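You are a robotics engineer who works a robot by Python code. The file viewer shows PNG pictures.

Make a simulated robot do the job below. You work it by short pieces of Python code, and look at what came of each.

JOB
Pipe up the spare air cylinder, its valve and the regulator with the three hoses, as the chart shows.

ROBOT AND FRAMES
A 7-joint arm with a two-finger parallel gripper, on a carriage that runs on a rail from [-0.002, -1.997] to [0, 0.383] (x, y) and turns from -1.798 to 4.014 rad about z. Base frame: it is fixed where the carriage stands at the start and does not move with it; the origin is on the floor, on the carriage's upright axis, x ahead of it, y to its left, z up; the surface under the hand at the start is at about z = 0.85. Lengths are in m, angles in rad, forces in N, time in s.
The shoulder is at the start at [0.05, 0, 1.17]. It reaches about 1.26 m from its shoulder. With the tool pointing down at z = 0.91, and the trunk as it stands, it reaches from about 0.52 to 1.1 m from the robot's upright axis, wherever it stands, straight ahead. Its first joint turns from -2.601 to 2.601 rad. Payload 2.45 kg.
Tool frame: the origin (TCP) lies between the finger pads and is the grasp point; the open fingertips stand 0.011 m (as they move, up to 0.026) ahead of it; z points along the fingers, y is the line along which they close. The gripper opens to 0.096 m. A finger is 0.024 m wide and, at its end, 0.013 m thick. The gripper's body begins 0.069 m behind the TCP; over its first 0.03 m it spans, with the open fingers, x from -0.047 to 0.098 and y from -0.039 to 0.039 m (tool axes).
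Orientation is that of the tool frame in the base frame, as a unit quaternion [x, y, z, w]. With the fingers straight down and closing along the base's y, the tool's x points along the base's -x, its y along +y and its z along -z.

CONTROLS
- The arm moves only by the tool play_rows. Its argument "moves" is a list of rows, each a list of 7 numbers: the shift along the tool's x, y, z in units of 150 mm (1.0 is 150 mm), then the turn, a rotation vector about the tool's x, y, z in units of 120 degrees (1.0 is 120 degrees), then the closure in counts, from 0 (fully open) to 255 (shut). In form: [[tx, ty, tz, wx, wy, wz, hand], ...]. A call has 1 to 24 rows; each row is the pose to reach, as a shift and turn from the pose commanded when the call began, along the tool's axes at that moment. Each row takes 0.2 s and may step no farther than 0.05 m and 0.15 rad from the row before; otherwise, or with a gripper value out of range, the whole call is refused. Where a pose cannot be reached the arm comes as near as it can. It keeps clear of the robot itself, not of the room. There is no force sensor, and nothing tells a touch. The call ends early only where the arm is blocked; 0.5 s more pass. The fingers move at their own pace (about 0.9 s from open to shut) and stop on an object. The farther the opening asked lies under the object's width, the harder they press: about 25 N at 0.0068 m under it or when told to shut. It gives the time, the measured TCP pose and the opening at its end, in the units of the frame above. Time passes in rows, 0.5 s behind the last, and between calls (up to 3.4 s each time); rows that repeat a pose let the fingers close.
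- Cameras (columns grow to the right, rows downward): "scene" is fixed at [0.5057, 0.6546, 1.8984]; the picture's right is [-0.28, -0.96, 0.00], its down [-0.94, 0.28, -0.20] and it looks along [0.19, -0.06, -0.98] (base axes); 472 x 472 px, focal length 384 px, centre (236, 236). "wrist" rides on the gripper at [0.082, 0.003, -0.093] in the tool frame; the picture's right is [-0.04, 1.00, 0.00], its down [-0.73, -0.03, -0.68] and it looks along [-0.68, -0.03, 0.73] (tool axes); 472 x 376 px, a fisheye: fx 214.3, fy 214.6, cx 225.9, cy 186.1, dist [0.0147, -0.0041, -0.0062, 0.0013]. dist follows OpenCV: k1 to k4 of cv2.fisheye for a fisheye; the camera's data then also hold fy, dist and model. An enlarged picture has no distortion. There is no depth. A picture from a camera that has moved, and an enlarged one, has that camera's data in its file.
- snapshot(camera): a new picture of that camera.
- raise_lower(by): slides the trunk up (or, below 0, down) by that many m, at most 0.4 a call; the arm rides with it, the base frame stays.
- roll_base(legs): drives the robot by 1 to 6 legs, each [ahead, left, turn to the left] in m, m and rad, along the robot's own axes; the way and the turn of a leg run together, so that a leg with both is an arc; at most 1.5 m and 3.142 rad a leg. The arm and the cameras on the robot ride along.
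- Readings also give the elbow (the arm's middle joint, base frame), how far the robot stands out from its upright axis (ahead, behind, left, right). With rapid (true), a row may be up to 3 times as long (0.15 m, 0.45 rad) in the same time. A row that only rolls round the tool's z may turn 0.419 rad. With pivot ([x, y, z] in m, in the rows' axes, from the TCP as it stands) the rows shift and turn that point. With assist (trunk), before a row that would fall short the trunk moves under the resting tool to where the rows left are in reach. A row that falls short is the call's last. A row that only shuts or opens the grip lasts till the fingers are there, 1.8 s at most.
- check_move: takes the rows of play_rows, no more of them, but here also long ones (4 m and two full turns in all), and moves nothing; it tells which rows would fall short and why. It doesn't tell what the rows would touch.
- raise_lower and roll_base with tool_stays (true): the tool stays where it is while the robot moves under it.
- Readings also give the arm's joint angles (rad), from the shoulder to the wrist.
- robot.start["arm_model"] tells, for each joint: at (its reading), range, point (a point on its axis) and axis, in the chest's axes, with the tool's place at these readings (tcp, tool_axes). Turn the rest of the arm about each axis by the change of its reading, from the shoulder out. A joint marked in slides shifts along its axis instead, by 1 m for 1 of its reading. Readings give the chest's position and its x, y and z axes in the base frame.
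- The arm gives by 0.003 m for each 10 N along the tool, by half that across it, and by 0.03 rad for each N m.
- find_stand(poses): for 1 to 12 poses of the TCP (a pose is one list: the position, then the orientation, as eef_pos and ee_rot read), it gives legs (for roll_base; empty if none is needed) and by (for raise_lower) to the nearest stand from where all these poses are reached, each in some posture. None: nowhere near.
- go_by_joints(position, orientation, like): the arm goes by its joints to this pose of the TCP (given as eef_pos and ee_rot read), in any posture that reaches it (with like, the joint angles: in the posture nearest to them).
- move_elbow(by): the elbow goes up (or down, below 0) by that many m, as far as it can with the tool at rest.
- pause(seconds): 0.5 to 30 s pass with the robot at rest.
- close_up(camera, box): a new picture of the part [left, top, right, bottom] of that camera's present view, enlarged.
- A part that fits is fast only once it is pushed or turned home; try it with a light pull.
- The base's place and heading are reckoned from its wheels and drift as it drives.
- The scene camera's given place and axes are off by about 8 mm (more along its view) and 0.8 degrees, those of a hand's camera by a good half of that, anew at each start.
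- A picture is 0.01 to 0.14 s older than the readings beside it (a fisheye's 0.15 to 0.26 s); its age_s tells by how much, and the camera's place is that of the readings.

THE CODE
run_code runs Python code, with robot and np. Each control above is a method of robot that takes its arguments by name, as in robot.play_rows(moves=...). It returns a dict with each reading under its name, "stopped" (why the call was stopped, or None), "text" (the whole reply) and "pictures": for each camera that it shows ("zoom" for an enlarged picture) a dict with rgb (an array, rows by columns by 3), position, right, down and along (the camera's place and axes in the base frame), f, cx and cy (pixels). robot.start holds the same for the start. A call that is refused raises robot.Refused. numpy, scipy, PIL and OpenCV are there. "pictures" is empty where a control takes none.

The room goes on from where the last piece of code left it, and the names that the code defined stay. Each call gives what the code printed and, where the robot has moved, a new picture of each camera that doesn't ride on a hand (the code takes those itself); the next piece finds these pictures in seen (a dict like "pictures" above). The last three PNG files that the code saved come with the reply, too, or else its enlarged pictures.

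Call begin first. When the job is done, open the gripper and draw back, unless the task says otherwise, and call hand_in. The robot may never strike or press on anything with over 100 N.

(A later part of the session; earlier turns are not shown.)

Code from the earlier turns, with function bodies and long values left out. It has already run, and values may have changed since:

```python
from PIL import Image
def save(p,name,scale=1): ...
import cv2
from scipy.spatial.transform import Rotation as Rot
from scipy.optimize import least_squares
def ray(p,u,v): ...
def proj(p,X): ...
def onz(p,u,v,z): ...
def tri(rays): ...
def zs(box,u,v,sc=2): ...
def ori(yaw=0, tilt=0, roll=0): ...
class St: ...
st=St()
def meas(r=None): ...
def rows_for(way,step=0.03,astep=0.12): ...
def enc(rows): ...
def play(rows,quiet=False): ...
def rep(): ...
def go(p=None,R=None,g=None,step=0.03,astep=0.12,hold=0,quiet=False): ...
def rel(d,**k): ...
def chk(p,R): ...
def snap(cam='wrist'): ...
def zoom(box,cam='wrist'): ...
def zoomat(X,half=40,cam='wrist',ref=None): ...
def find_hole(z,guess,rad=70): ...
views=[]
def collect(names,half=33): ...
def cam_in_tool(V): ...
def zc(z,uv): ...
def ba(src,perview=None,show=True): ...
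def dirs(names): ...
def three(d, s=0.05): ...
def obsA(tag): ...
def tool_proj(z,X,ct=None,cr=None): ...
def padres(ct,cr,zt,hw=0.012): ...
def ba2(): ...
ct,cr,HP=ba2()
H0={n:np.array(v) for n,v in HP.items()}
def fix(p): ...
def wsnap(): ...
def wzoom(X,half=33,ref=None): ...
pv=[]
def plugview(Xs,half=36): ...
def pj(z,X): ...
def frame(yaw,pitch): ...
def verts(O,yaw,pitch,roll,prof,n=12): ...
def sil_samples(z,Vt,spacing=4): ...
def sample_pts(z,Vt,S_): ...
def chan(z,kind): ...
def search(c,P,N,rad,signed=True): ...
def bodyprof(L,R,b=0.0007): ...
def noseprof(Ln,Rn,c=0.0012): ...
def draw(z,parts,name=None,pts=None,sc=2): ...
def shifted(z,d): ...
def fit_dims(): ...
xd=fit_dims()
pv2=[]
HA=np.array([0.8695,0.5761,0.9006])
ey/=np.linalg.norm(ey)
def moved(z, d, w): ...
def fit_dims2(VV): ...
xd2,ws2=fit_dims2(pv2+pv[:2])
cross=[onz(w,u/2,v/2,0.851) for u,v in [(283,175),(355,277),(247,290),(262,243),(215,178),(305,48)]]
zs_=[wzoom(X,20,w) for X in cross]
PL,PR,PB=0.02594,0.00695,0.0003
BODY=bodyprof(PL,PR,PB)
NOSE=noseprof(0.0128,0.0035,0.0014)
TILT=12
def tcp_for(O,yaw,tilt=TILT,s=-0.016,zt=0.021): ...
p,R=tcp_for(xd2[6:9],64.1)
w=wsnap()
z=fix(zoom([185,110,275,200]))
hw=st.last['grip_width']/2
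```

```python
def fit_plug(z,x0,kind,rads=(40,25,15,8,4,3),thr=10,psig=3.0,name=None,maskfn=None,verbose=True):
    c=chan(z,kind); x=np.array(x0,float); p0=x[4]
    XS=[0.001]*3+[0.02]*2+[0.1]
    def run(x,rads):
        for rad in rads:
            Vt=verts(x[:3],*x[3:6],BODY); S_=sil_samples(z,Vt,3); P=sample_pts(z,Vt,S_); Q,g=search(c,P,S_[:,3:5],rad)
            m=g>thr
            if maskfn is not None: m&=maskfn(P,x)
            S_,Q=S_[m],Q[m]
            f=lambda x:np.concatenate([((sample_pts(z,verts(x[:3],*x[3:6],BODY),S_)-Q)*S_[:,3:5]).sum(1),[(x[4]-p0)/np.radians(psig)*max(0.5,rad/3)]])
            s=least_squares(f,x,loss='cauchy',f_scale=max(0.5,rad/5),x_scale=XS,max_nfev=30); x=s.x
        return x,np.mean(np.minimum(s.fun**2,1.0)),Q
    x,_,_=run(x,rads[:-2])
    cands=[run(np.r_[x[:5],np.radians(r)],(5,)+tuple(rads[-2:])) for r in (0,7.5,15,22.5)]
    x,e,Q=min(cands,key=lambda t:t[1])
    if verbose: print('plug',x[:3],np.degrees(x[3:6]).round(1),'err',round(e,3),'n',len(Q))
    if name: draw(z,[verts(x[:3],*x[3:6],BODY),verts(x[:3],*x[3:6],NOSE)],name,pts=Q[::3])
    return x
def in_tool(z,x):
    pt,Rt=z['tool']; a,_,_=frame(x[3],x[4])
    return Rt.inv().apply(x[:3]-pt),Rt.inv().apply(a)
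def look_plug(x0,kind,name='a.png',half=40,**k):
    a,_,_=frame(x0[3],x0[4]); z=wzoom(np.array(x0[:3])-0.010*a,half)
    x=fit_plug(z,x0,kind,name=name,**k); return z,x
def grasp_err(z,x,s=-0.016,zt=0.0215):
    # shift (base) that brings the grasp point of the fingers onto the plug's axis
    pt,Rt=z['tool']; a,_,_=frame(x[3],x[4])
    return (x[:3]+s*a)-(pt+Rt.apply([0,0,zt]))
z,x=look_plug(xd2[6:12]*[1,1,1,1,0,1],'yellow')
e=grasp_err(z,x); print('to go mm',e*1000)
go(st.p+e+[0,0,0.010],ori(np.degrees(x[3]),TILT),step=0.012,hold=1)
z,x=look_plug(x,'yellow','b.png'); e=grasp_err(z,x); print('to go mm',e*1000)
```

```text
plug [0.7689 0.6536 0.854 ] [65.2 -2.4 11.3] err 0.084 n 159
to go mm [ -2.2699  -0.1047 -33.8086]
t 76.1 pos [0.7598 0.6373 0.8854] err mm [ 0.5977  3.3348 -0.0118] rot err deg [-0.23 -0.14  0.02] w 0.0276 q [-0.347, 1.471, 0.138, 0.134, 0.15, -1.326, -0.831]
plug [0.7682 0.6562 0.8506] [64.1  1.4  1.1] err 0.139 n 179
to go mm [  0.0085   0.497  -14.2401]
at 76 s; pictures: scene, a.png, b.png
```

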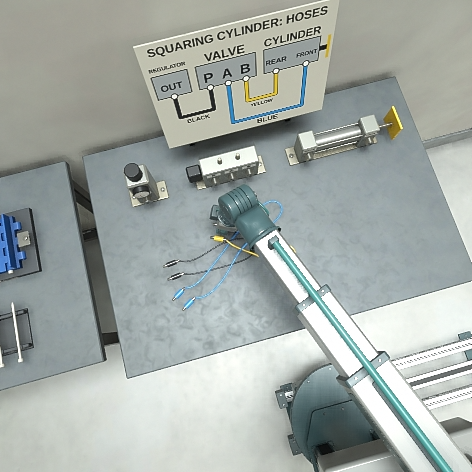

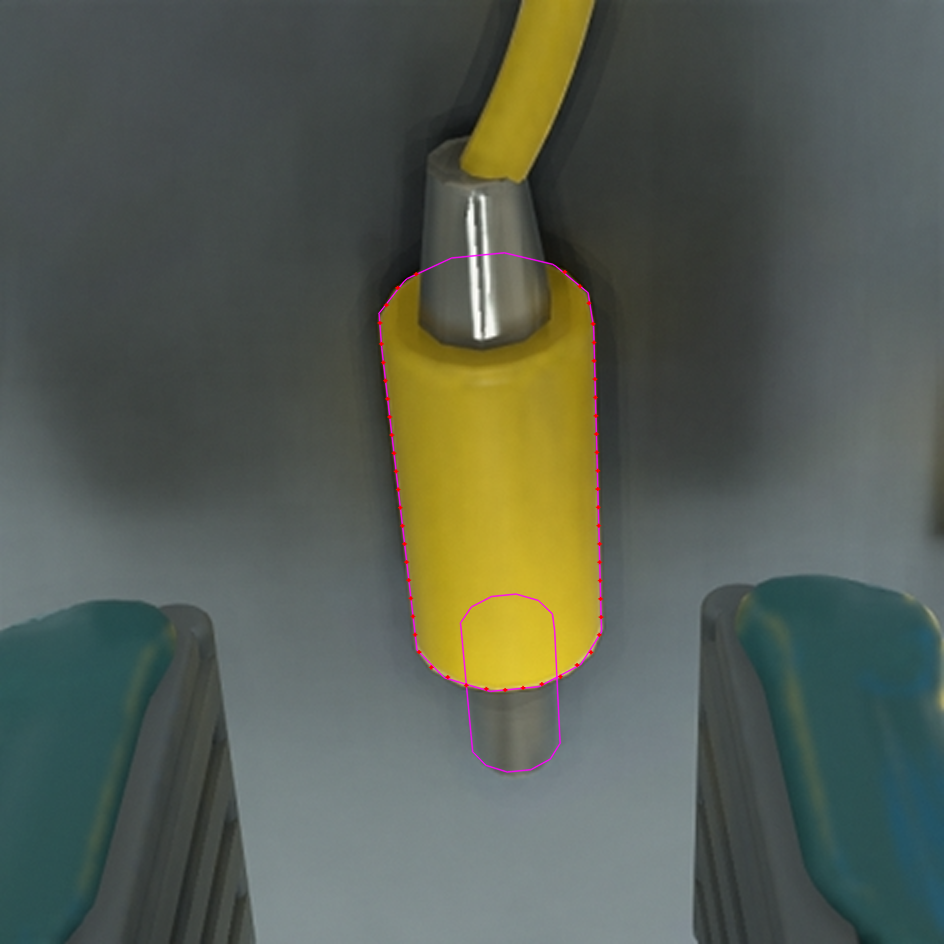

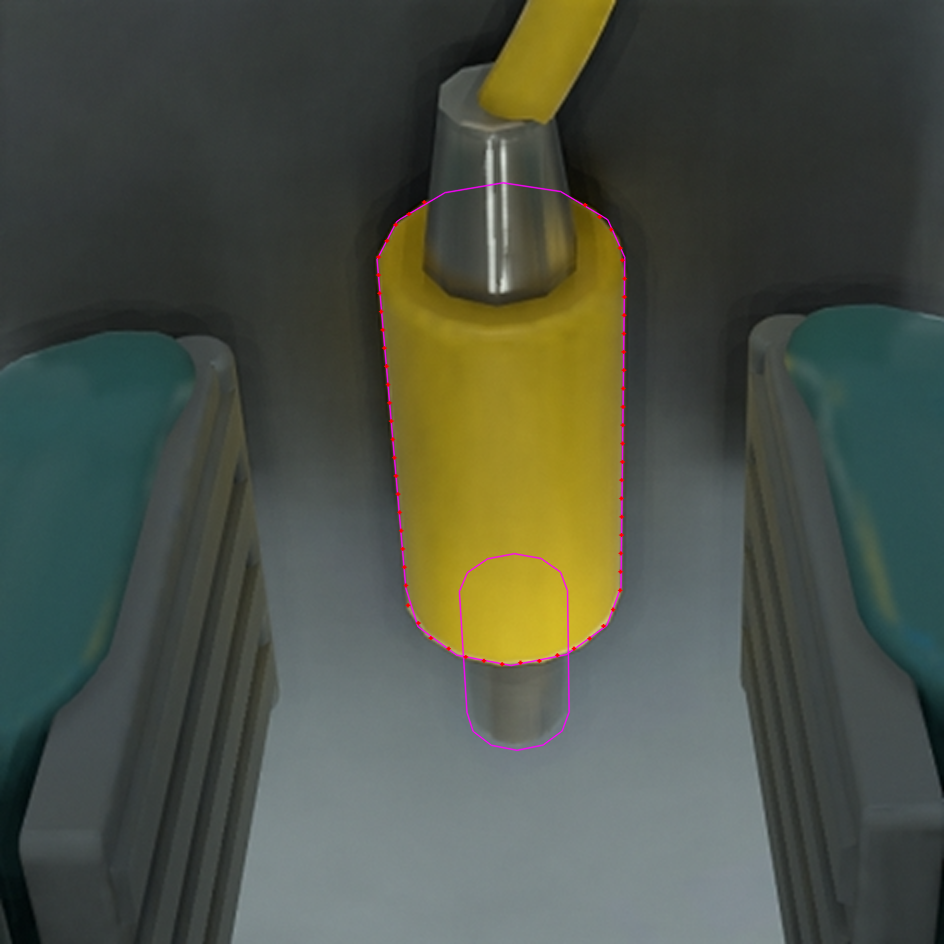

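```python
zlast=z; xlast=x.copy()
im=np.asarray(z['rgb']).astype(np.uint8)
a_=cv2.resize(im[270:350,180:330],None,fx=7,fy=7,interpolation=cv2.INTER_CUBIC); b_=cv2.resize(im[85:165,175:325],None,fx=7,fy=7,interpolation=cv2.INTER_CUBIC)
Image.fromarray(np.vstack([b_,a_])).save('a.png')
def test_n(z,x0,n,prof,kind='yellow'):
    c=chan(z,kind); best=None
    for r in np.arange(4)*2*np.pi/n/4:
        x=np.r_[x0[:5],r]
        for rad in (6,4,3):
            Vt=verts(x[:3],*x[3:6],prof,n); S_=sil_samples(z,Vt,2); P=sample_pts(z,Vt,S_); Q,g=search(c,P,S_[:,3:5],rad); m=g>10; S_,Q=S_[m],Q[m]
            s=least_squares(lambda x:((sample_pts(z,verts(x[:3],*x[3:6],prof,n),S_)-Q)*S_[:,3:5]).sum(1),x,loss='cauchy',f_scale=0.5,x_scale=[0.001]*3+[0.02]*2+[0.1],max_nfev=30); x=s.x
        e=np.mean(np.minimum(s.fun**2,1))
        if best is None or e<best[0]: best=(e,x)
    return best
for n in (10,12,14,16,18,20,24):
    for b in (0.0004,0.0009):
        e,xx=test_n(zlast,xlast,n,[(-PL,PR-b),(-PL+b*0.3,PR-b*0.3),(-PL+b,PR),(0,PR)])
        print(n,b,round(e,3),xx[:3],np.degrees(xx[3:]).round(1))
```

```text
10 0.0004 0.201 [0.768  0.6555 0.8509] [64.  -0.1  5.6]
10 0.0009 0.195 [0.767  0.6536 0.8526] [64.  -2.7 15. ]
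12 0.0004 0.137 [0.7682 0.6561 0.8503] [64.1  0.3  1. ]
12 0.0009 0.139 [0.7677 0.6549 0.8513] [64.  -0.7  7.6]
14 0.0004 0.094 [0.768  0.6556 0.8505] [64.  -1.6  5.7]
14 0.0009 0.068 [0.7677 0.6551 0.8511] [64.  -1.   9.1]
16 0.0004 0.037 [0.7681 0.6557 0.8503] [64.  -1.7  5.1]
16 0.0009 0.011 [0.7679 0.6554 0.8508] [64.  -0.7  6.6]
18 0.0004 0.069 [0.7681 0.6559 0.8502] [64.  -1.5  6.4]
18 0.0009 0.045 [0.768  0.6556 0.8506] [64.  -0.3  5.6]
20 0.0004 0.066 [0.7682 0.6561 0.8499] [64.  -1.3  1.9]
20 0.0009 0.049 [0.768  0.6557 0.8504] [64.  -0.3  3.9]
24 0.0004 0.061 [0.7682 0.6561 0.8499] [64.  -1.5  2.2]
24 0.0009 0.048 [0.7681 0.6558 0.8503] [64.  -0.3  2.7]
at 76 s; pictures: a.png
```

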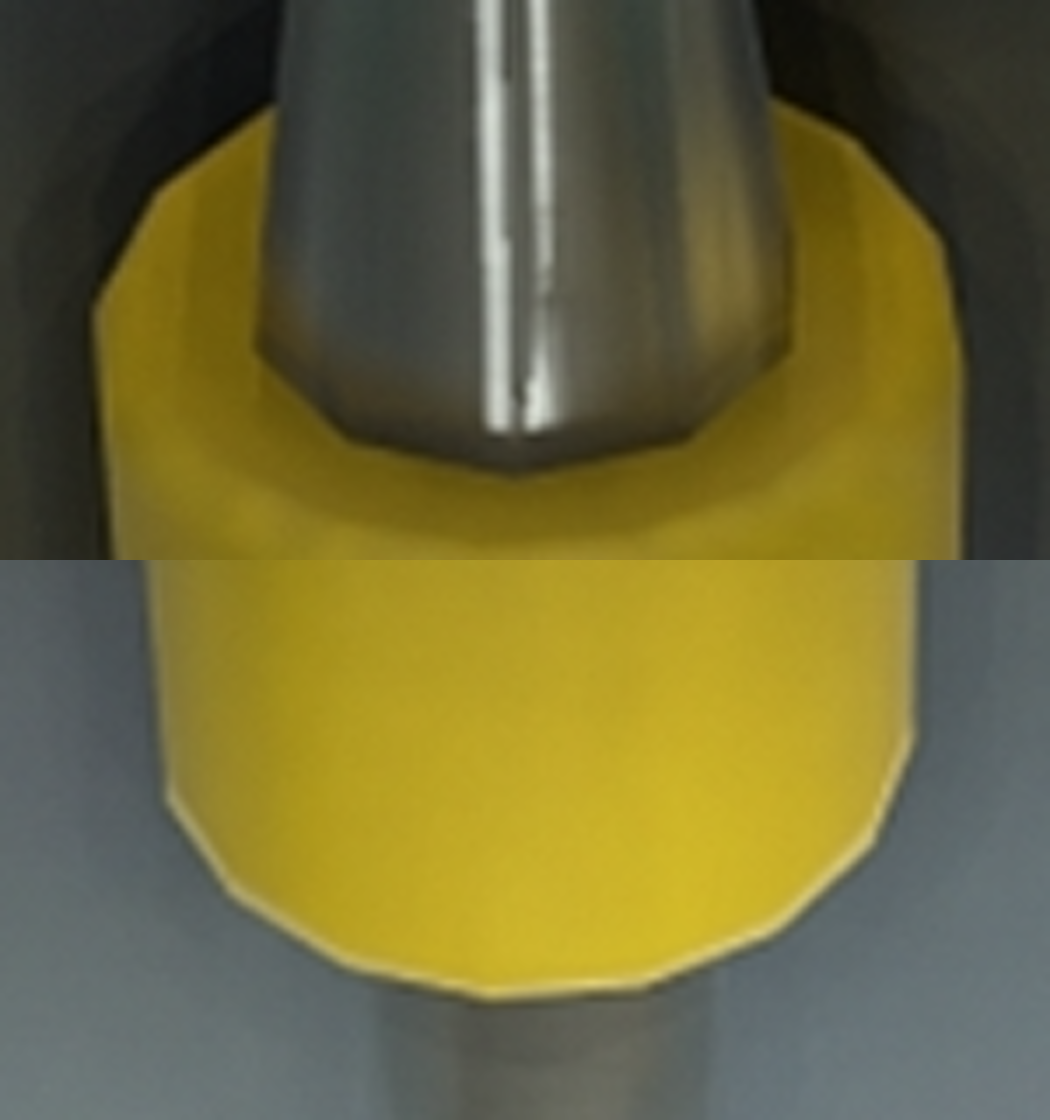

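```python
verts.__defaults__=(16,)
def bodyprof(L,R,b=0.001): return [(-L,R-b),(-L+b*0.293,R-b*0.293),(-L+b,R),(0,R)]
xd[:12]=xd2[:12]; xd[5]=0.05; xd[11]=np.radians(6.6); xd[14]=0.0009
xd3,ws2=fit_dims2(pv2+pv[:2])
```

```text
[0.7353 0.6698 0.8538] [63.403  -2.4077 14.4864] [0.7703 0.6523 0.8535] [63.9462 -0.0656 20.3926] [25.9248  6.94    0.7428] 0.09606448516507271
[[ 2.3  -1.98 -0.76  0.3   0.06  0.01]
 [ 6.76 -1.34 -1.01  0.42 -0.17  0.13]
 [ 0.9   0.23 -0.43  0.09 -0.08  0.02]
 [ 1.38 -1.56 -0.46  0.56 -0.12 -0.41]
 [ 2.53 -2.22  0.91  0.14  0.69 -1.02]
 [ 0.3   1.3   3.72 -0.01 -0.02 -0.08]]
[array([0.02, 0.01]), array([-0.21, -0.25]), array([0.08, 0.19])]
[array([0.03, 0.1 ]), array([ 0.11, -0.09]), array([-0.08, -0.02])]
[array([-0.22,  0.04]), array([0.36, 0.21]), array([-0.05, -0.12])]
[array([ 0.02, -0.03]), array([0.25, 0.08]), array([-0.14, -0.12])]
[array([ 0.  , -0.06])]
[array([0.03, 0.05])]
at 76 s; pictures: a.png, b.png
```

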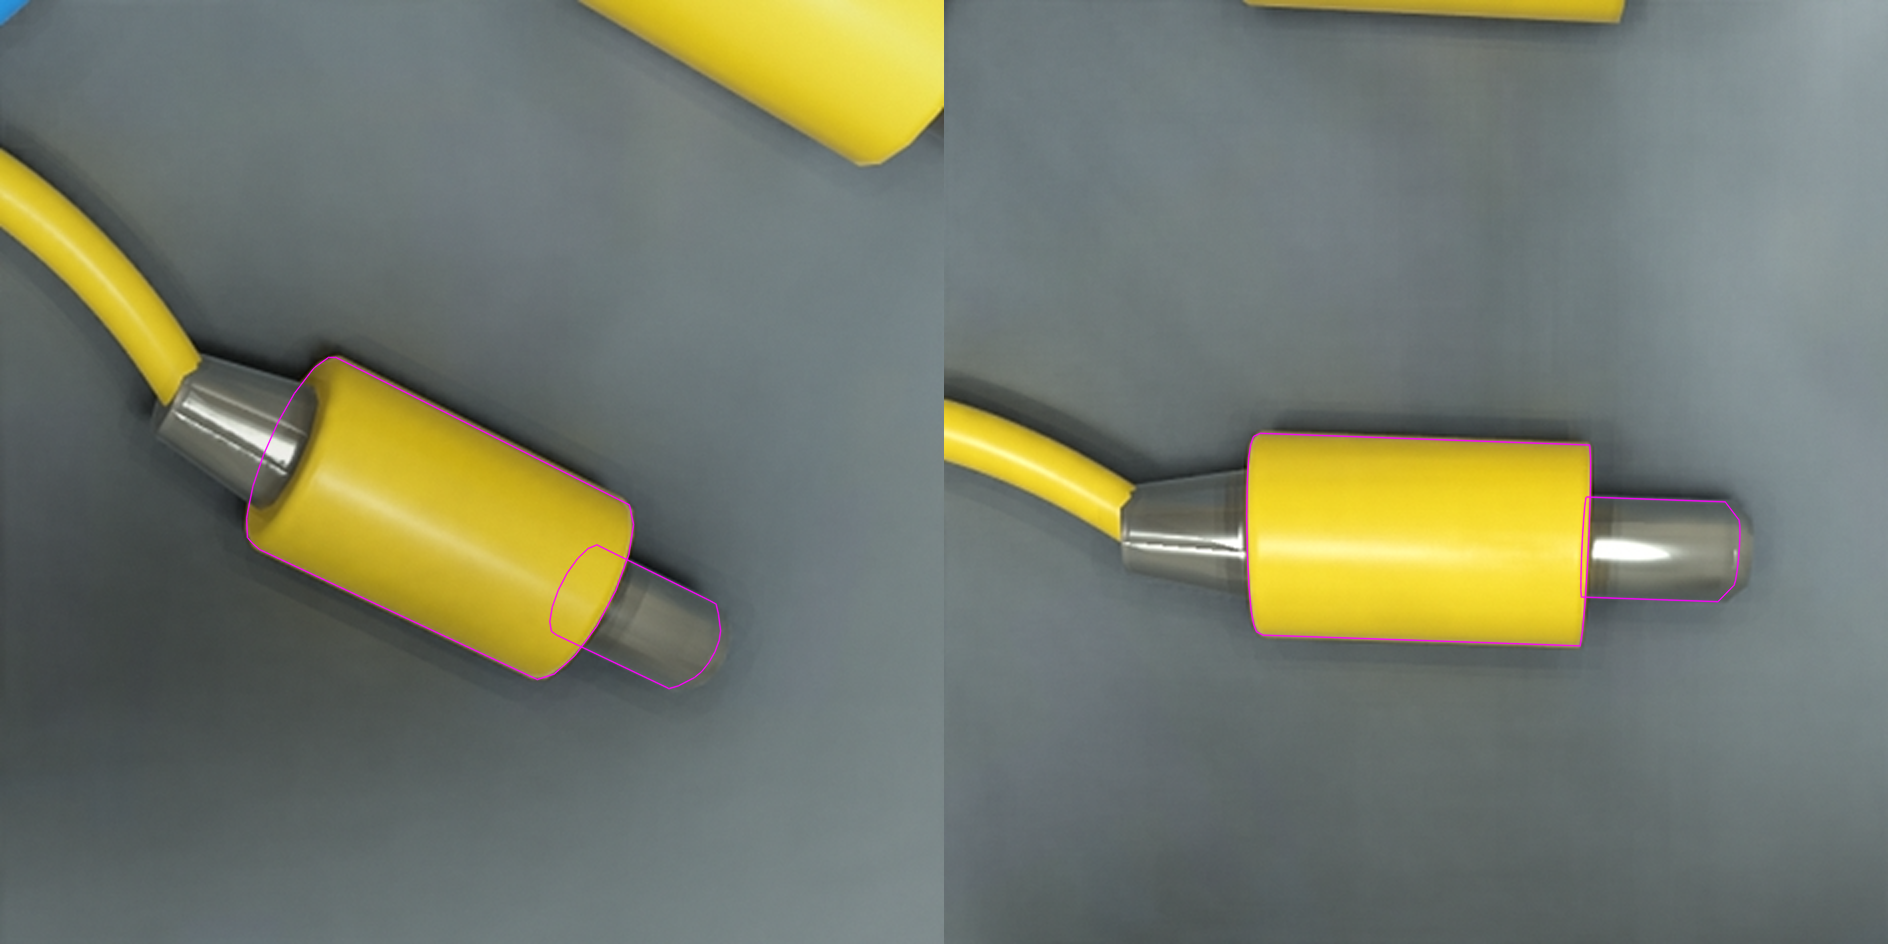

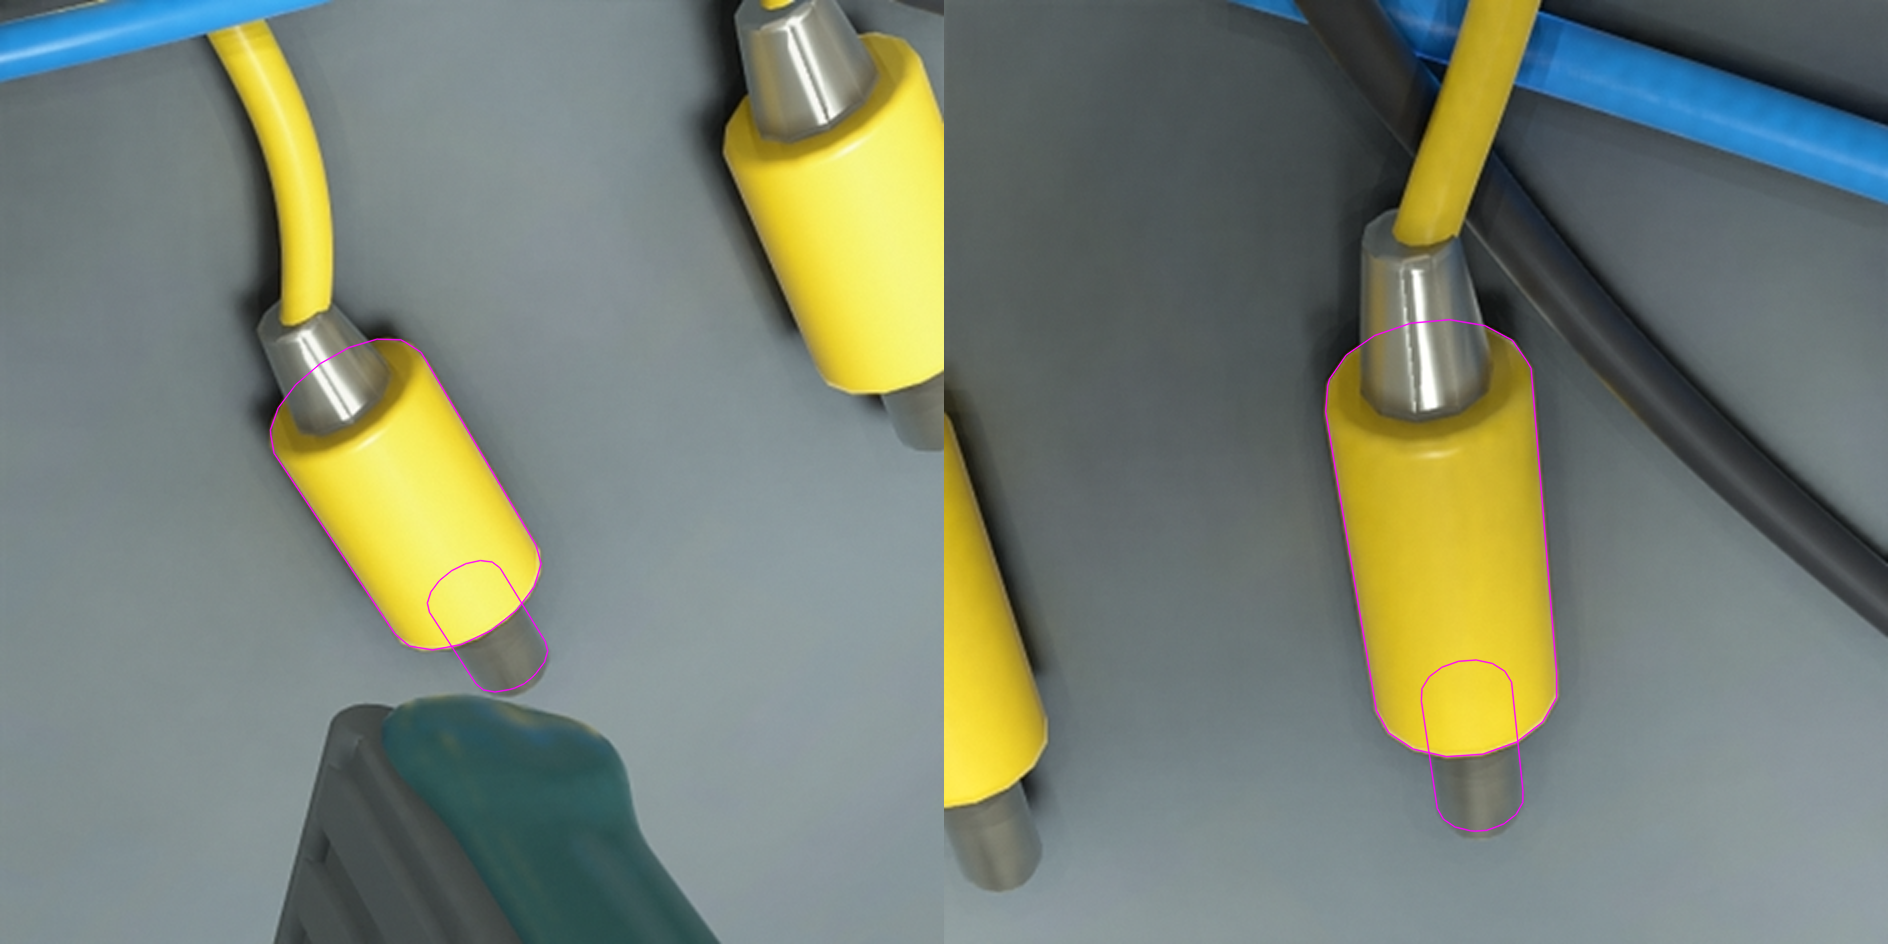

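```python
PL,PR=0.02592,0.00694
BODY=bodyprof(PL,PR,0.0008); NOSE=noseprof(0.0130,0.0035,0.0014)
import inspect
def fit_plug(z,x0,kind,rads=(40,25,15,8,4,3),thr=10,psig=5.0,name=None,maskfn=None,verbose=True):
    c=chan(z,kind); x=np.array(x0,float); p0=x[4]
    XS=[0.001]*3+[0.02]*2+[0.1]
    def run(x,rads):
        for rad in rads:
            Vt=verts(x[:3],*x[3:6],BODY); S_=sil_samples(z,Vt,3); P=sample_pts(z,Vt,S_); Q,g=search(c,P,S_[:,3:5],rad,signed=(kind!='any'))
            m=g>thr
            if maskfn is not None: m&=maskfn(P,x)
            S_,Q=S_[m],Q[m]
            f=lambda x:np.concatenate([((sample_pts(z,verts(x[:3],*x[3:6],BODY),S_)-Q)*S_[:,3:5]).sum(1),[(x[4]-p0)/np.radians(psig)*max(0.5,rad/3)]])
            s=least_squares(f,x,loss='cauchy',f_scale=max(0.4,rad/6),x_scale=XS,max_nfev=30); x=s.x
        return x,np.mean(np.minimum(s.fun**2,1.0)),Q
    x,_,_=run(x,rads[:-2])
    cands=[run(np.r_[x[:5],np.radians(r)],(5,)+tuple(rads[-2:])) for r in (0,5.6,11.2,16.9)]
    x,e,Q=min(cands,key=lambda t:t[1])
    if verbose: print('plug',x[:3],np.degrees(x[3:6]).round(1),'err',round(e,3),'n',len(Q))
    if name: draw(z,[verts(x[:3],*x[3:6],BODY),verts(x[:3],*x[3:6],NOSE)],name,pts=Q[::3])
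    return x
z,x=look_plug(xlast*[1,1,1,1,0,1],'yellow'); e=grasp_err(z,x); print('to go mm',e*1000)
go(st.p+e+[0,0,0.004],ori(np.degrees(x[3]),TILT),step=0.005,hold=1)
z,x=look_plug(x,'yellow','b.png'); e=grasp_err(z,x); print('to go mm',e*1000)
```

```text
plug [0.7679 0.6553 0.8507] [64.  -1.1  6.7] err 0.013 n 177
to go mm [ -0.3375  -0.2993 -13.402 ]
t 76.8 pos [0.7588 0.6353 0.8778] err mm [-0.0648  1.6341  1.7902] rot err deg [-0.06 -0.23  0.11] w 0.0276 q [-0.347, 1.461, 0.138, 0.134, 0.15, -1.312, -0.813]
plug [0.7682 0.6538 0.8502] [63.1 -0.6  6.7] err 0.016 n 180
to go mm [ 0.3801  0.415  -5.7515]
at 77 s; pictures: scene, a.png, b.png
```

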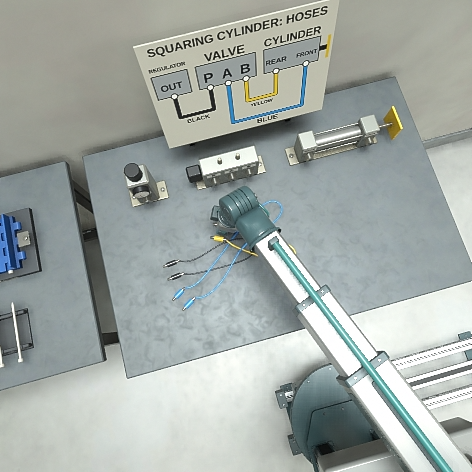

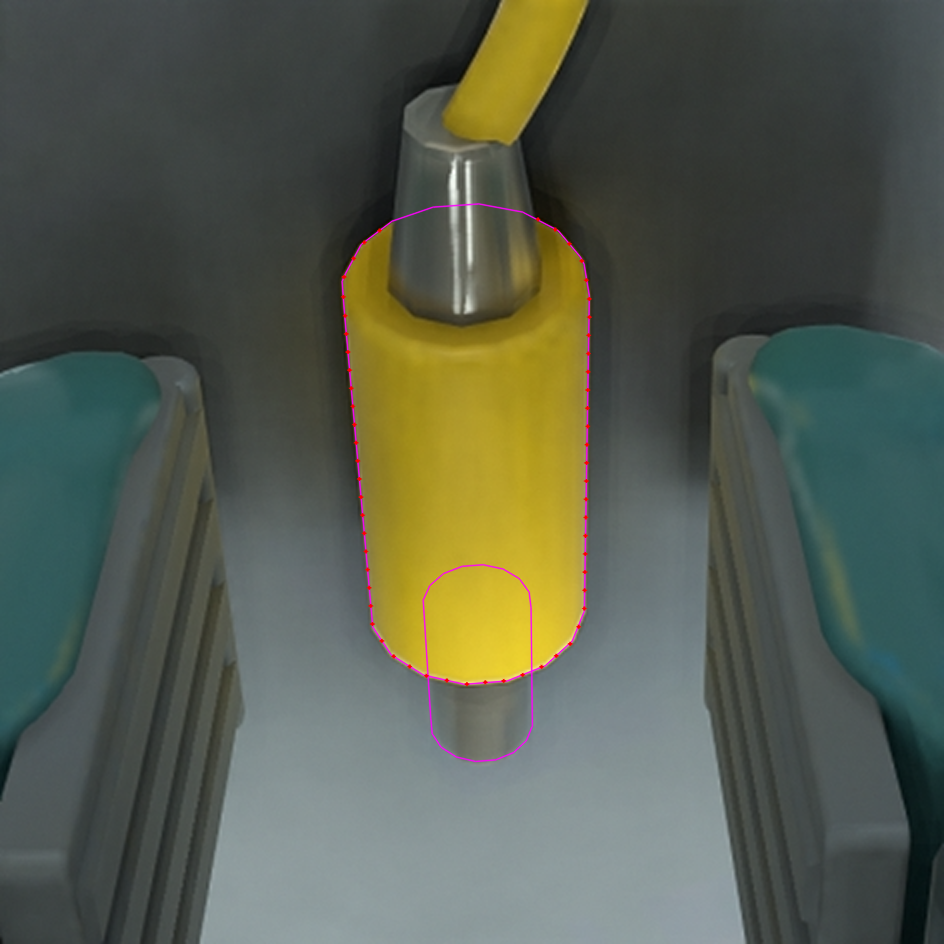

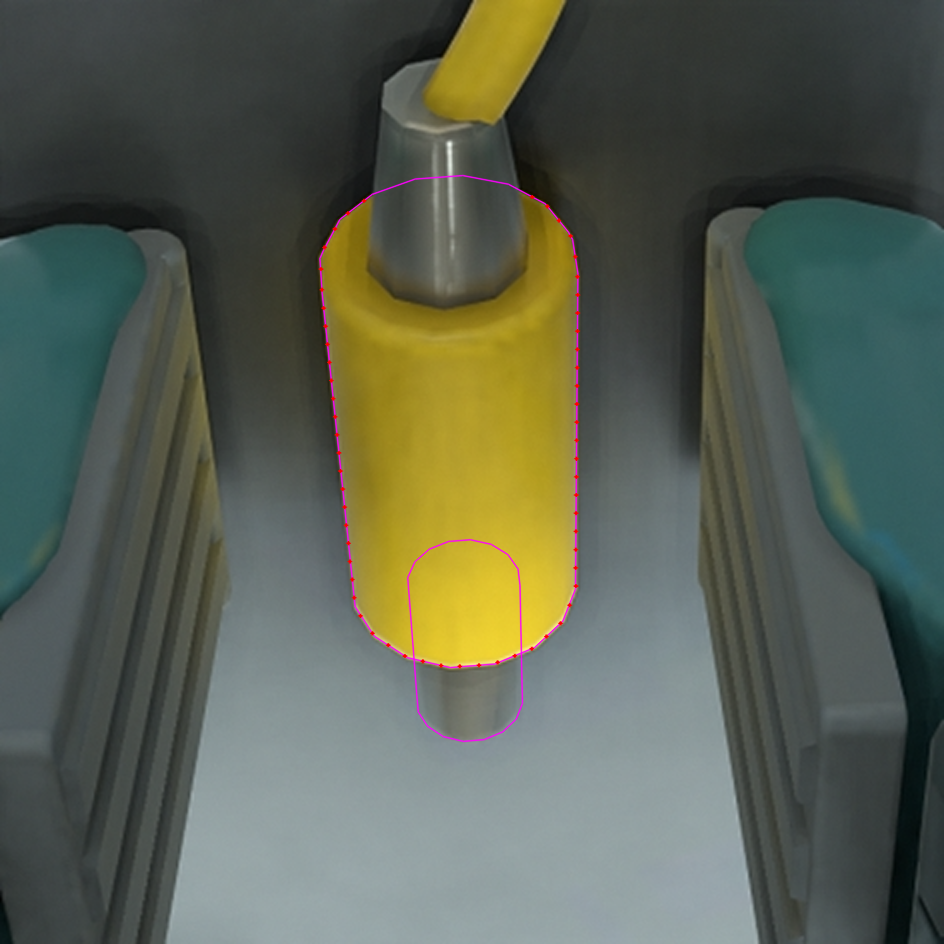

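```python
go(st.p+e+[0,0,0.0005],ori(63.5,TILT),step=0.003,hold=1)
z,x=look_plug(x,'yellow','a.png'); e=grasp_err(z,x); print('to go mm',e*1000)
if abs(e[2])>0.001:
    rel([0,0,e[2]+0.0003],hold=1); z,x=look_plug(x,'yellow','a.png'); e=grasp_err(z,x); print('to go mm',e*1000)
print(in_tool(z,x))
go(g=255,hold=2)
z,x=look_plug(x,'yellow','b.png'); print(in_tool(z,x))
```

```text
t 77.5 pos [0.7588 0.6352 0.8776] err mm [-0.4449  1.119   6.8416] rot err deg [ 0.05 -0.13  0.2 ] w 0.0283 q [-0.347, 1.459, 0.14, 0.134, 0.152, -1.311, -0.808]
plug [0.7681 0.6542 0.8537] [63.7 -0.6  6.8] err 0.018 n 178
to go mm [ 0.4997  1.019  -2.6252]
t 78.0 pos [0.7588 0.6352 0.8775] err mm [-0.4449  1.119   9.0668] rot err deg [ 0.11 -0.22  0.19] w 0.029 q [-0.347, 1.459, 0.14, 0.134, 0.15, -1.311, -0.808]
plug [0.7681 0.6542 0.8537] [63.8 -0.6  6.8] err 0.021 n 180
to go mm [ 0.4643  0.974  -2.4572]
(array([-0.0162,  0.    ,  0.0276]), array([-0.9755,  0.0016,  0.22  ]))
t 79.6 pos [0.7576 0.6371 0.8787] err mm [-1.6449  3.019  10.2668] rot err deg [0.1  0.04 0.12] w 0.0141 q [-0.347, 1.459, 0.14, 0.134, 0.152, -1.314, -0.805]
plug [0.7674 0.6564 0.8547] [63.1  1.   8.7] err 0.234 n 156
(array([-0.0165, -0.0003,  0.0278]), array([-0.9816, -0.0106,  0.1905]))
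at 80 s; pictures: scene, a.png, b.png
```

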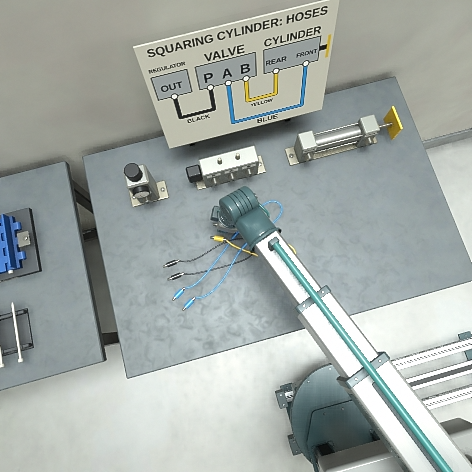

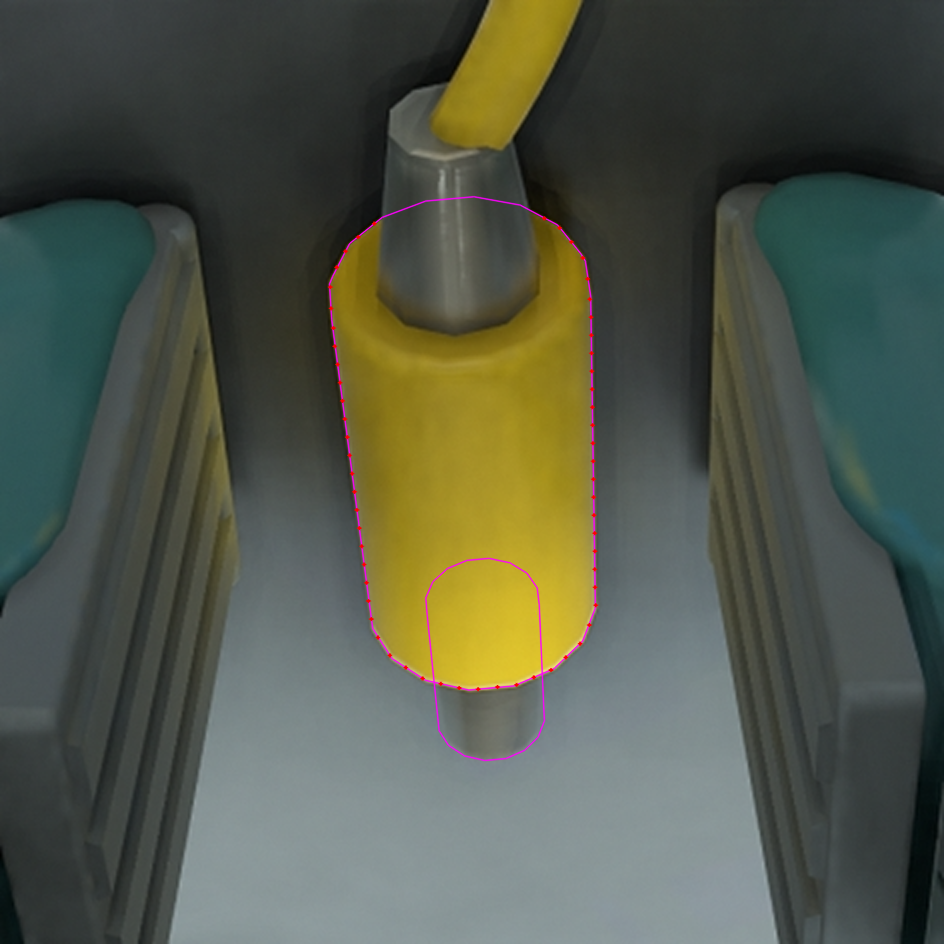

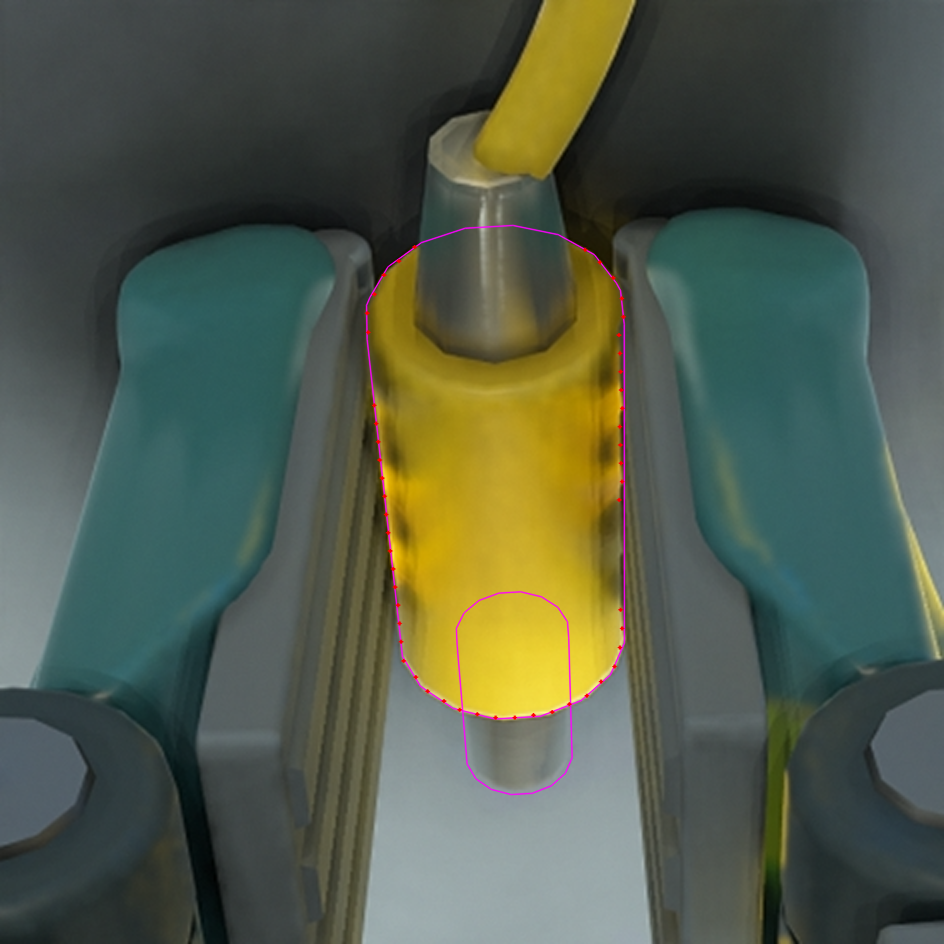

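```python
def plug_from_tool(z,Ot,at,roll=0):
    pt,Rt=z['tool']; a=Rt.apply(at)
    return np.r_[pt+Rt.apply(Ot),np.arctan2(a[1],a[0]),np.arcsin(a[2]),roll]
HOLD=[np.array([-0.0162,0,0.0276]),np.array([-0.9755,0.0016,0.22])]
def ends_only(z):
    # use only the arcs of the two ends, not the flanks that touch the pads
    def m(P,x):
        a,_,_=frame(x[3],x[4]); A,B=pj(z,[x[:3]-PL*a,x[:3]]); t=(P-A)@(B-A)/((B-A)@(B-A))
        return (t<0.03)|(t>0.93)
    return m
HBOX=[188,112,268,192]
def look_held(kind,name='a.png',upd=True,**k):
    z=fix(zoom(HBOX)); x0=plug_from_tool(z,*HOLD)
    x=fit_plug(z,x0,kind,rads=(20,12,8,4,3),name=None,verbose=False,**k)
    x=fit_plug(z,x,kind,rads=(4,3,3),name=name,maskfn=ends_only(z),**k)
    Ot,at=in_tool(z,x); print('in tool mm',(Ot*1000).round(2),'tip',((Ot+0.013*at)*1000).round(2),'tilt',np.degrees(np.arcsin(at[2])).round(2),'side',np.degrees(np.arcsin(at[1])).round(2))
    if upd: HOLD[:]=[Ot,at]
    return z,x
rel([0,0,0.012],step=0.006)
rel([0,0,0.045],step=0.01,hold=1)
z,x=look_held('yellow'); save(wsnap(),'b.png',2)
```

```text
t 80.6 pos [0.7587 0.6362 0.8791] err mm [-0.5449  2.119  -1.3332] rot err deg [0.1  0.04 0.12] w 0.0141 q [-0.347, 1.464, 0.138, 0.134, 0.152, -1.316, -0.805]
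t 82.2 pos [0.7586 0.6351 0.9252] err mm [-0.6449  1.019  -0.2332] rot err deg [0.1  0.04 0.12] w 0.0141 q [-0.347, 1.527, 0.136, 0.133, 0.15, -1.379, -0.796]
plug [0.7689 0.655  0.9014] [63.   0.4  4.8] err 0.088 n 82
in tool mm [-16.6   -0.32  28.12] tip [-29.33  -0.48  30.75] tilt 11.66 side -0.69
at 82 s; pictures: scene, a.png, b.png
```

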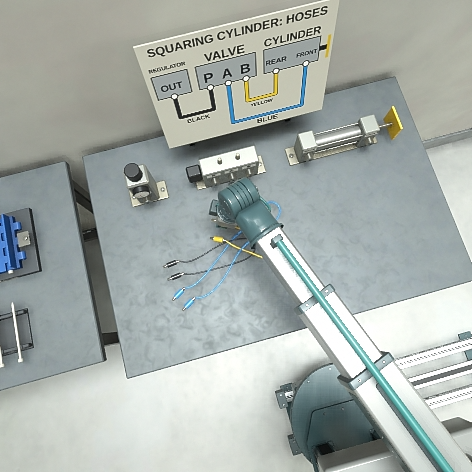

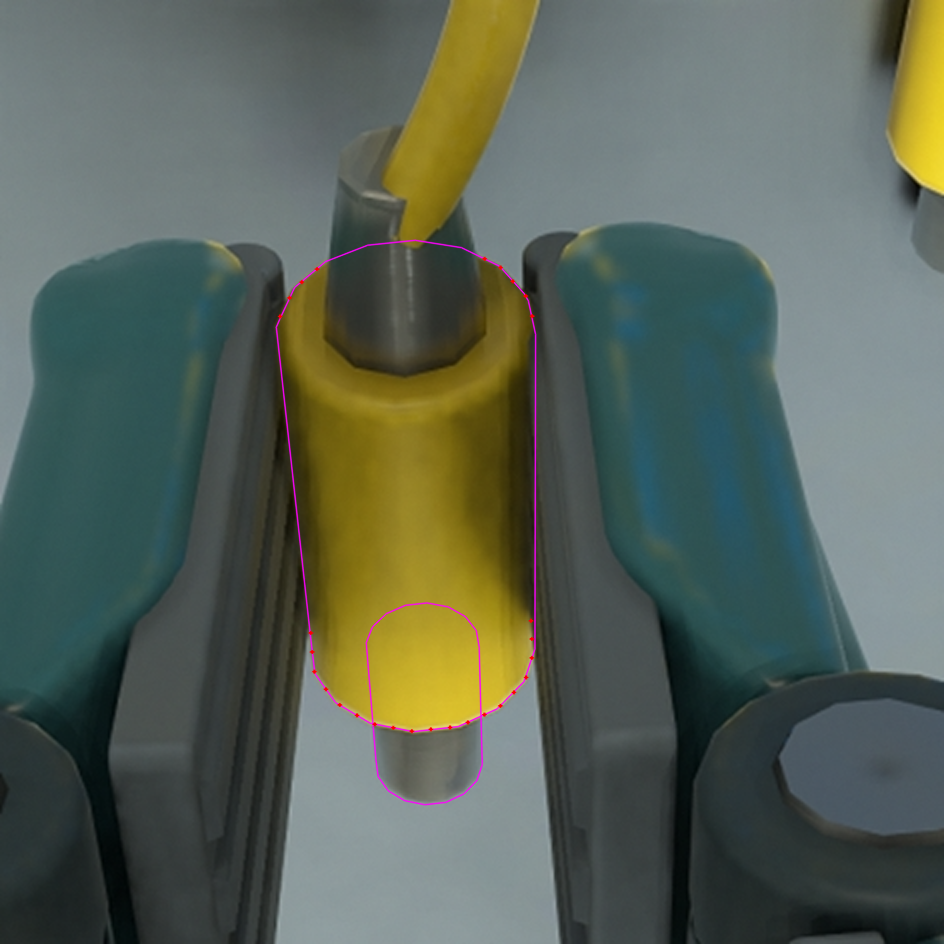

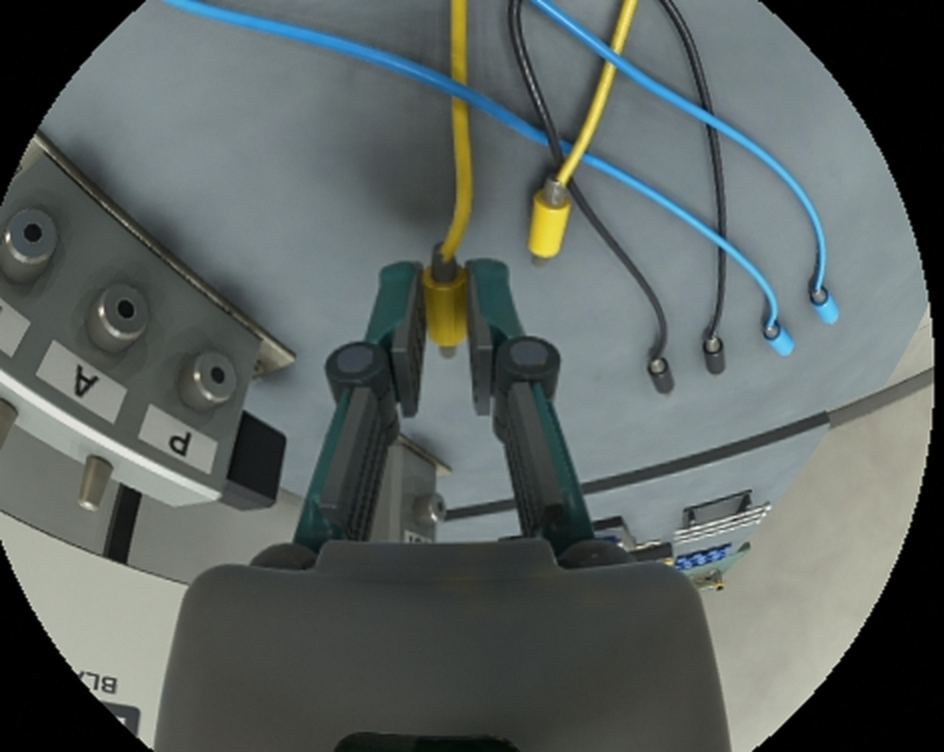

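```python
def valve_pose(V):
    w=fix(V['w'])
    def res(d): return np.concatenate([(pj(moved(V['z'][n],d,w),H0[n])[0]-ob[0])/0.15 for n,ob in V['obs'].items() if n in 'PAB']+[d[:3]/0.005,d[3:]/0.004])
    s=least_squares(res,np.zeros(6),x_scale=0.001); return w,s.x
def rectify(z,C,half=0.014,px=0.00004,dx=0):
    n=int(2*half/px); g=(np.arange(n)+0.5)*px-half; Y,Z=np.meshgrid(-g,-g)
    X=np.array(C)+np.c_[np.full(n*n,dx),Y.ravel(),Z.ravel()]; P=pj(z,X).reshape(n,n,2).astype(np.float32)-0.5
    return cv2.remap(np.asarray(z['rgb']).astype(np.uint8),P[...,0],P[...,1],cv2.INTER_CUBIC)
ims=[]
for V,n in [(pv2[0],'A'),(pv2[3],'B'),(views[2],'A')]:
    w,d=valve_pose(V); ims.append(rectify(moved(V['z'][n],d,w),H0[n],px=0.00005))
Image.fromarray(np.hstack(ims)).save('a.png')
for im in ims:
    g=im.mean(2); pol=cv2.warpPolar(g.astype(np.float32),(280,360),(279.5,279.5),280,cv2.WARP_POLAR_LINEAR+cv2.INTER_LINEAR)
    pr=np.median(pol,0); gr=np.gradient(pr); 
    from scipy.signal import find_peaks
    print([(round(k*0.05,2),round(gr[k],1)) for k in find_peaks(np.abs(gr),height=0.7)[0]])
```

```text
[(np.float64(3.55), np.float32(-0.8)), (np.float64(4.0), np.float32(13.1)), (np.float64(4.65), np.float32(-4.7)), (np.float64(9.9), np.float32(-1.5)), (np.float64(11.2), np.float32(-3.1)), (np.float64(13.05), np.float32(0.8))]
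[(np.float64(4.0), np.float32(11.7)), (np.float64(4.65), np.float32(-4.4)), (np.float64(10.95), np.float32(-0.8)), (np.float64(11.2), np.float32(-3.6)), (np.float64(13.0), np.float32(0.7))]
[(np.float64(3.5), np.float32(-0.8)), (np.float64(4.0), np.float32(11.9)), (np.float64(4.55), np.float32(-3.8)), (np.float64(9.65), np.float32(-0.9)), (np.float64(9.95), np.float32(-2.3)), (np.float64(11.3), np.float32(-2.9)), (np.float64(11.9), np.float32(0.9)), (np.float64(13.4), np.float32(0.7)), (np.float64(13.65), np.float32(0.7)), (np.float64(13.8), np.float32(1.0))]
at 82 s; pictures: a.png
```

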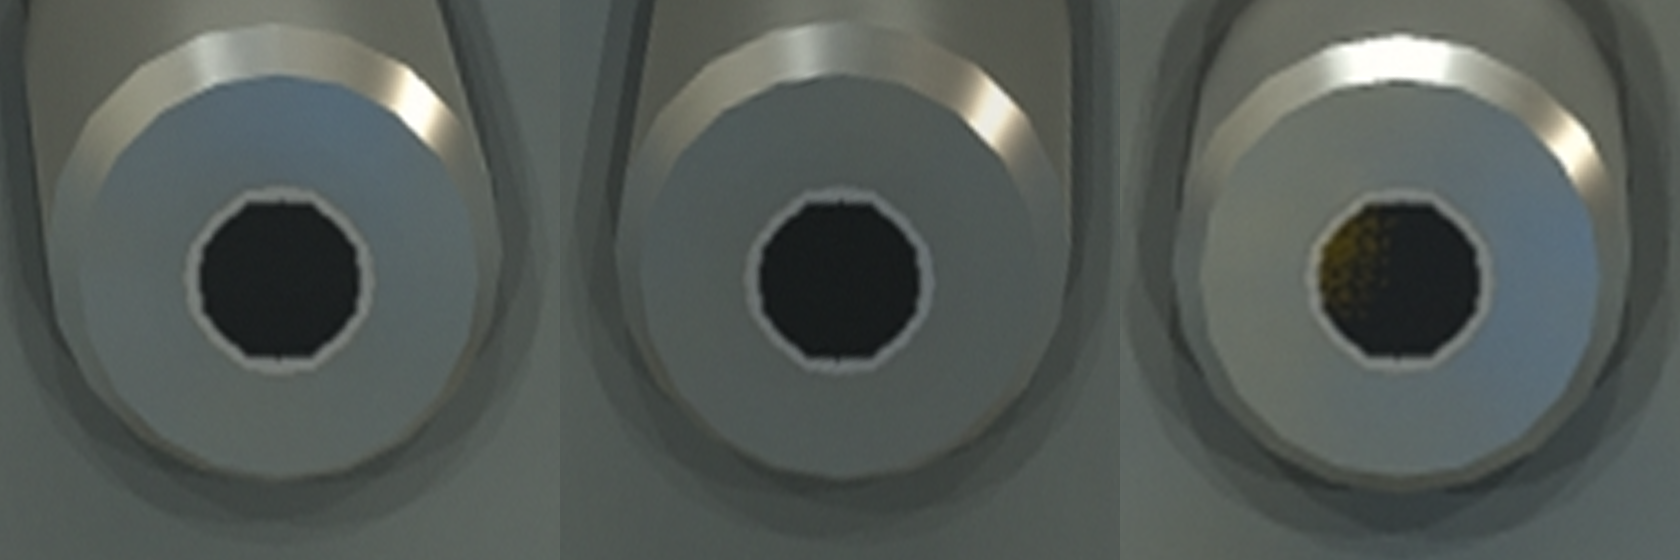

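```python
EX=np.array([1,-0.006,0.]); EX/=np.linalg.norm(EX); EY=ey; EZ=np.array([0,0,1.])
def poly(C,r,n,ph=0,dx=0):
    t=ph+np.arange(n)*2*np.pi/n
    return np.array(C)+dx*EX+r*(np.outer(np.cos(t),EY)+np.outer(np.sin(t),EZ))
PORT=dict(rh=0.0041,rr=0.0047,rf=0.00995,dxf=0.0002)
def port_parts(C,P=None):
    P=P or PORT
    return [poly(C,P['rh'],10),poly(C,P['rr'],12),poly(C,P['rf'],20,0,P['dxf'])]
def port_data(z,C,rad,mask=None,use=(0,1,2)):
    g=chan(z,'grey'); data=[]
    for k,Vt in enumerate(port_parts(C)):
        if k not in use: continue
        S_=sil_samples(z,Vt,2); P=sample_pts(z,Vt,S_)
        Q,s=search(-g if k==0 else g,P,S_[:,3:5],min(rad,2.0) if k==1 else rad,signed=(k<2))
        m=s>(8 if k==0 else 3)
        if k==2:
            X=Vt[S_[:,0].astype(int)]*(1-S_[:,2:3])+Vt[S_[:,1].astype(int)]*S_[:,2:3]
            m&=(X[:,2]-C[2])>0.005
        if mask is not None: m&=mask(P)
        data.append((k,S_[m],Q[m]))
    return data
def port_res(z,C,data,P=None):
    parts=port_parts(C,P)
    return np.concatenate([((sample_pts(z,parts[k],S_)-Q)*S_[:,3:5]).sum(1) for k,S_,Q in data])
def fit_port(z,C0,mask=None,name=None,rads=(6,4,2.5,2),prior=None):
    C=np.array(C0,float)
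    for i,rad in enumerate(rads):
        data=port_data(z,C,rad,mask,use=(0,) if i==0 else ((0,2) if i==1 else (0,1,2)))
        Cp=C.copy() if prior is None else prior[0]; sg=0.005 if prior is None else prior[1]
        s=least_squares(lambda C:np.r_[port_res(z,C,data),(C-Cp)/sg*0.3],C,loss='cauchy',f_scale=0.4 if i>1 else 1.0,x_scale=0.001); C=s.x
    if name: draw(z,port_parts(C),name,pts=np.vstack([d[2][::3] for d in data]))
    return C,np.mean(np.minimum(s.fun**2,1)),[len(d[1]) for d in data]
cal=[]
for V in views:
    if all(n in V['obs'] for n in 'PAB'):
        w,d=valve_pose(V)
        for n in 'PAB':
            z=moved(V['z'][n],d,w); cal.append((z,H0[n],port_data(z,H0[n],3)))
s=least_squares(lambda x:np.concatenate([port_res(z,C,dt,dict(zip(PORT,x))) for z,C,dt in cal]),list(PORT.values()),loss='cauchy',f_scale=0.4,x_scale=0.0001)
PORT=dict(zip(PORT,s.x)); print(PORT,np.median(np.abs(s.fun)))
errs=[]
for z,C,dt in cal:
    C1,e,n=fit_port(z,C); d=C-z['position']; r=np.linalg.norm(d); errs.append((C1-C)@d/r*1000)
    print(round(r,3),'range err mm',round(errs[-1],2),round(e,3),n)
print(np.std(errs),np.mean(errs))
fit_port(cal[4][0],cal[4][1],name='a.png')
```

```text
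{'rh': np.float64(0.0041236821171998835), 'rr': np.float64(0.004767678921921121), 'rf': np.float64(0.009980515256476323), 'dxf': np.float64(0.00036598385484492543)} 0.26355756734696856
0.259 range err mm -0.39 0.101 [56, 66, 39]
0.253 range err mm -0.58 0.091 [58, 70, 45]
0.258 range err mm -1.17 0.092 [56, 66, 52]
0.286 range err mm 1.0 0.134 [57, 36, 38]
0.28 range err mm 0.24 0.122 [60, 72, 51]
0.283 range err mm -0.28 0.11 [60, 68, 50]
0.233 range err mm 0.8 0.158 [71, 79, 58]
0.248 range err mm 0.37 0.133 [62, 72, 51]
0.271 range err mm -0.76 0.145 [53, 64, 32]
0.27 range err mm -0.36 0.109 [54, 64, 33]
0.249 range err mm -0.13 0.127 [64, 72, 37]
0.236 range err mm -0.83 0.141 [70, 79, 57]
0.29 range err mm 0.04 0.079 [44, 50, 29]
0.272 range err mm -0.26 0.082 [52, 60, 42]
0.264 range err mm -0.02 0.08 [56, 64, 49]
0.224 range err mm -0.42 0.193 [72, 83, 43]
0.225 range err mm -0.88 0.161 [72, 83, 62]
0.236 range err mm -0.26 0.13 [65, 72, 53]
0.301 range err mm -1.32 0.085 [51, 57, 43]
0.302 range err mm -1.79 0.093 [52, 60, 44]
0.311 range err mm -2.26 0.096 [49, 57, 41]
0.209 range err mm -0.19 0.16 [73, 83, 54]
0.223 range err mm -0.46 0.127 [66, 78, 53]
0.247 range err mm -1.21 0.143 [57, 66, 37]
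0.25 range err mm -0.84 0.131 [59, 71, 37]
0.232 range err mm -1.03 0.141 [69, 78, 44]
0.224 range err mm -1.43 0.151 [69, 84, 62]
0.7234246273180387 -0.5333043720690013
at 82 s; pictures: a.png
```

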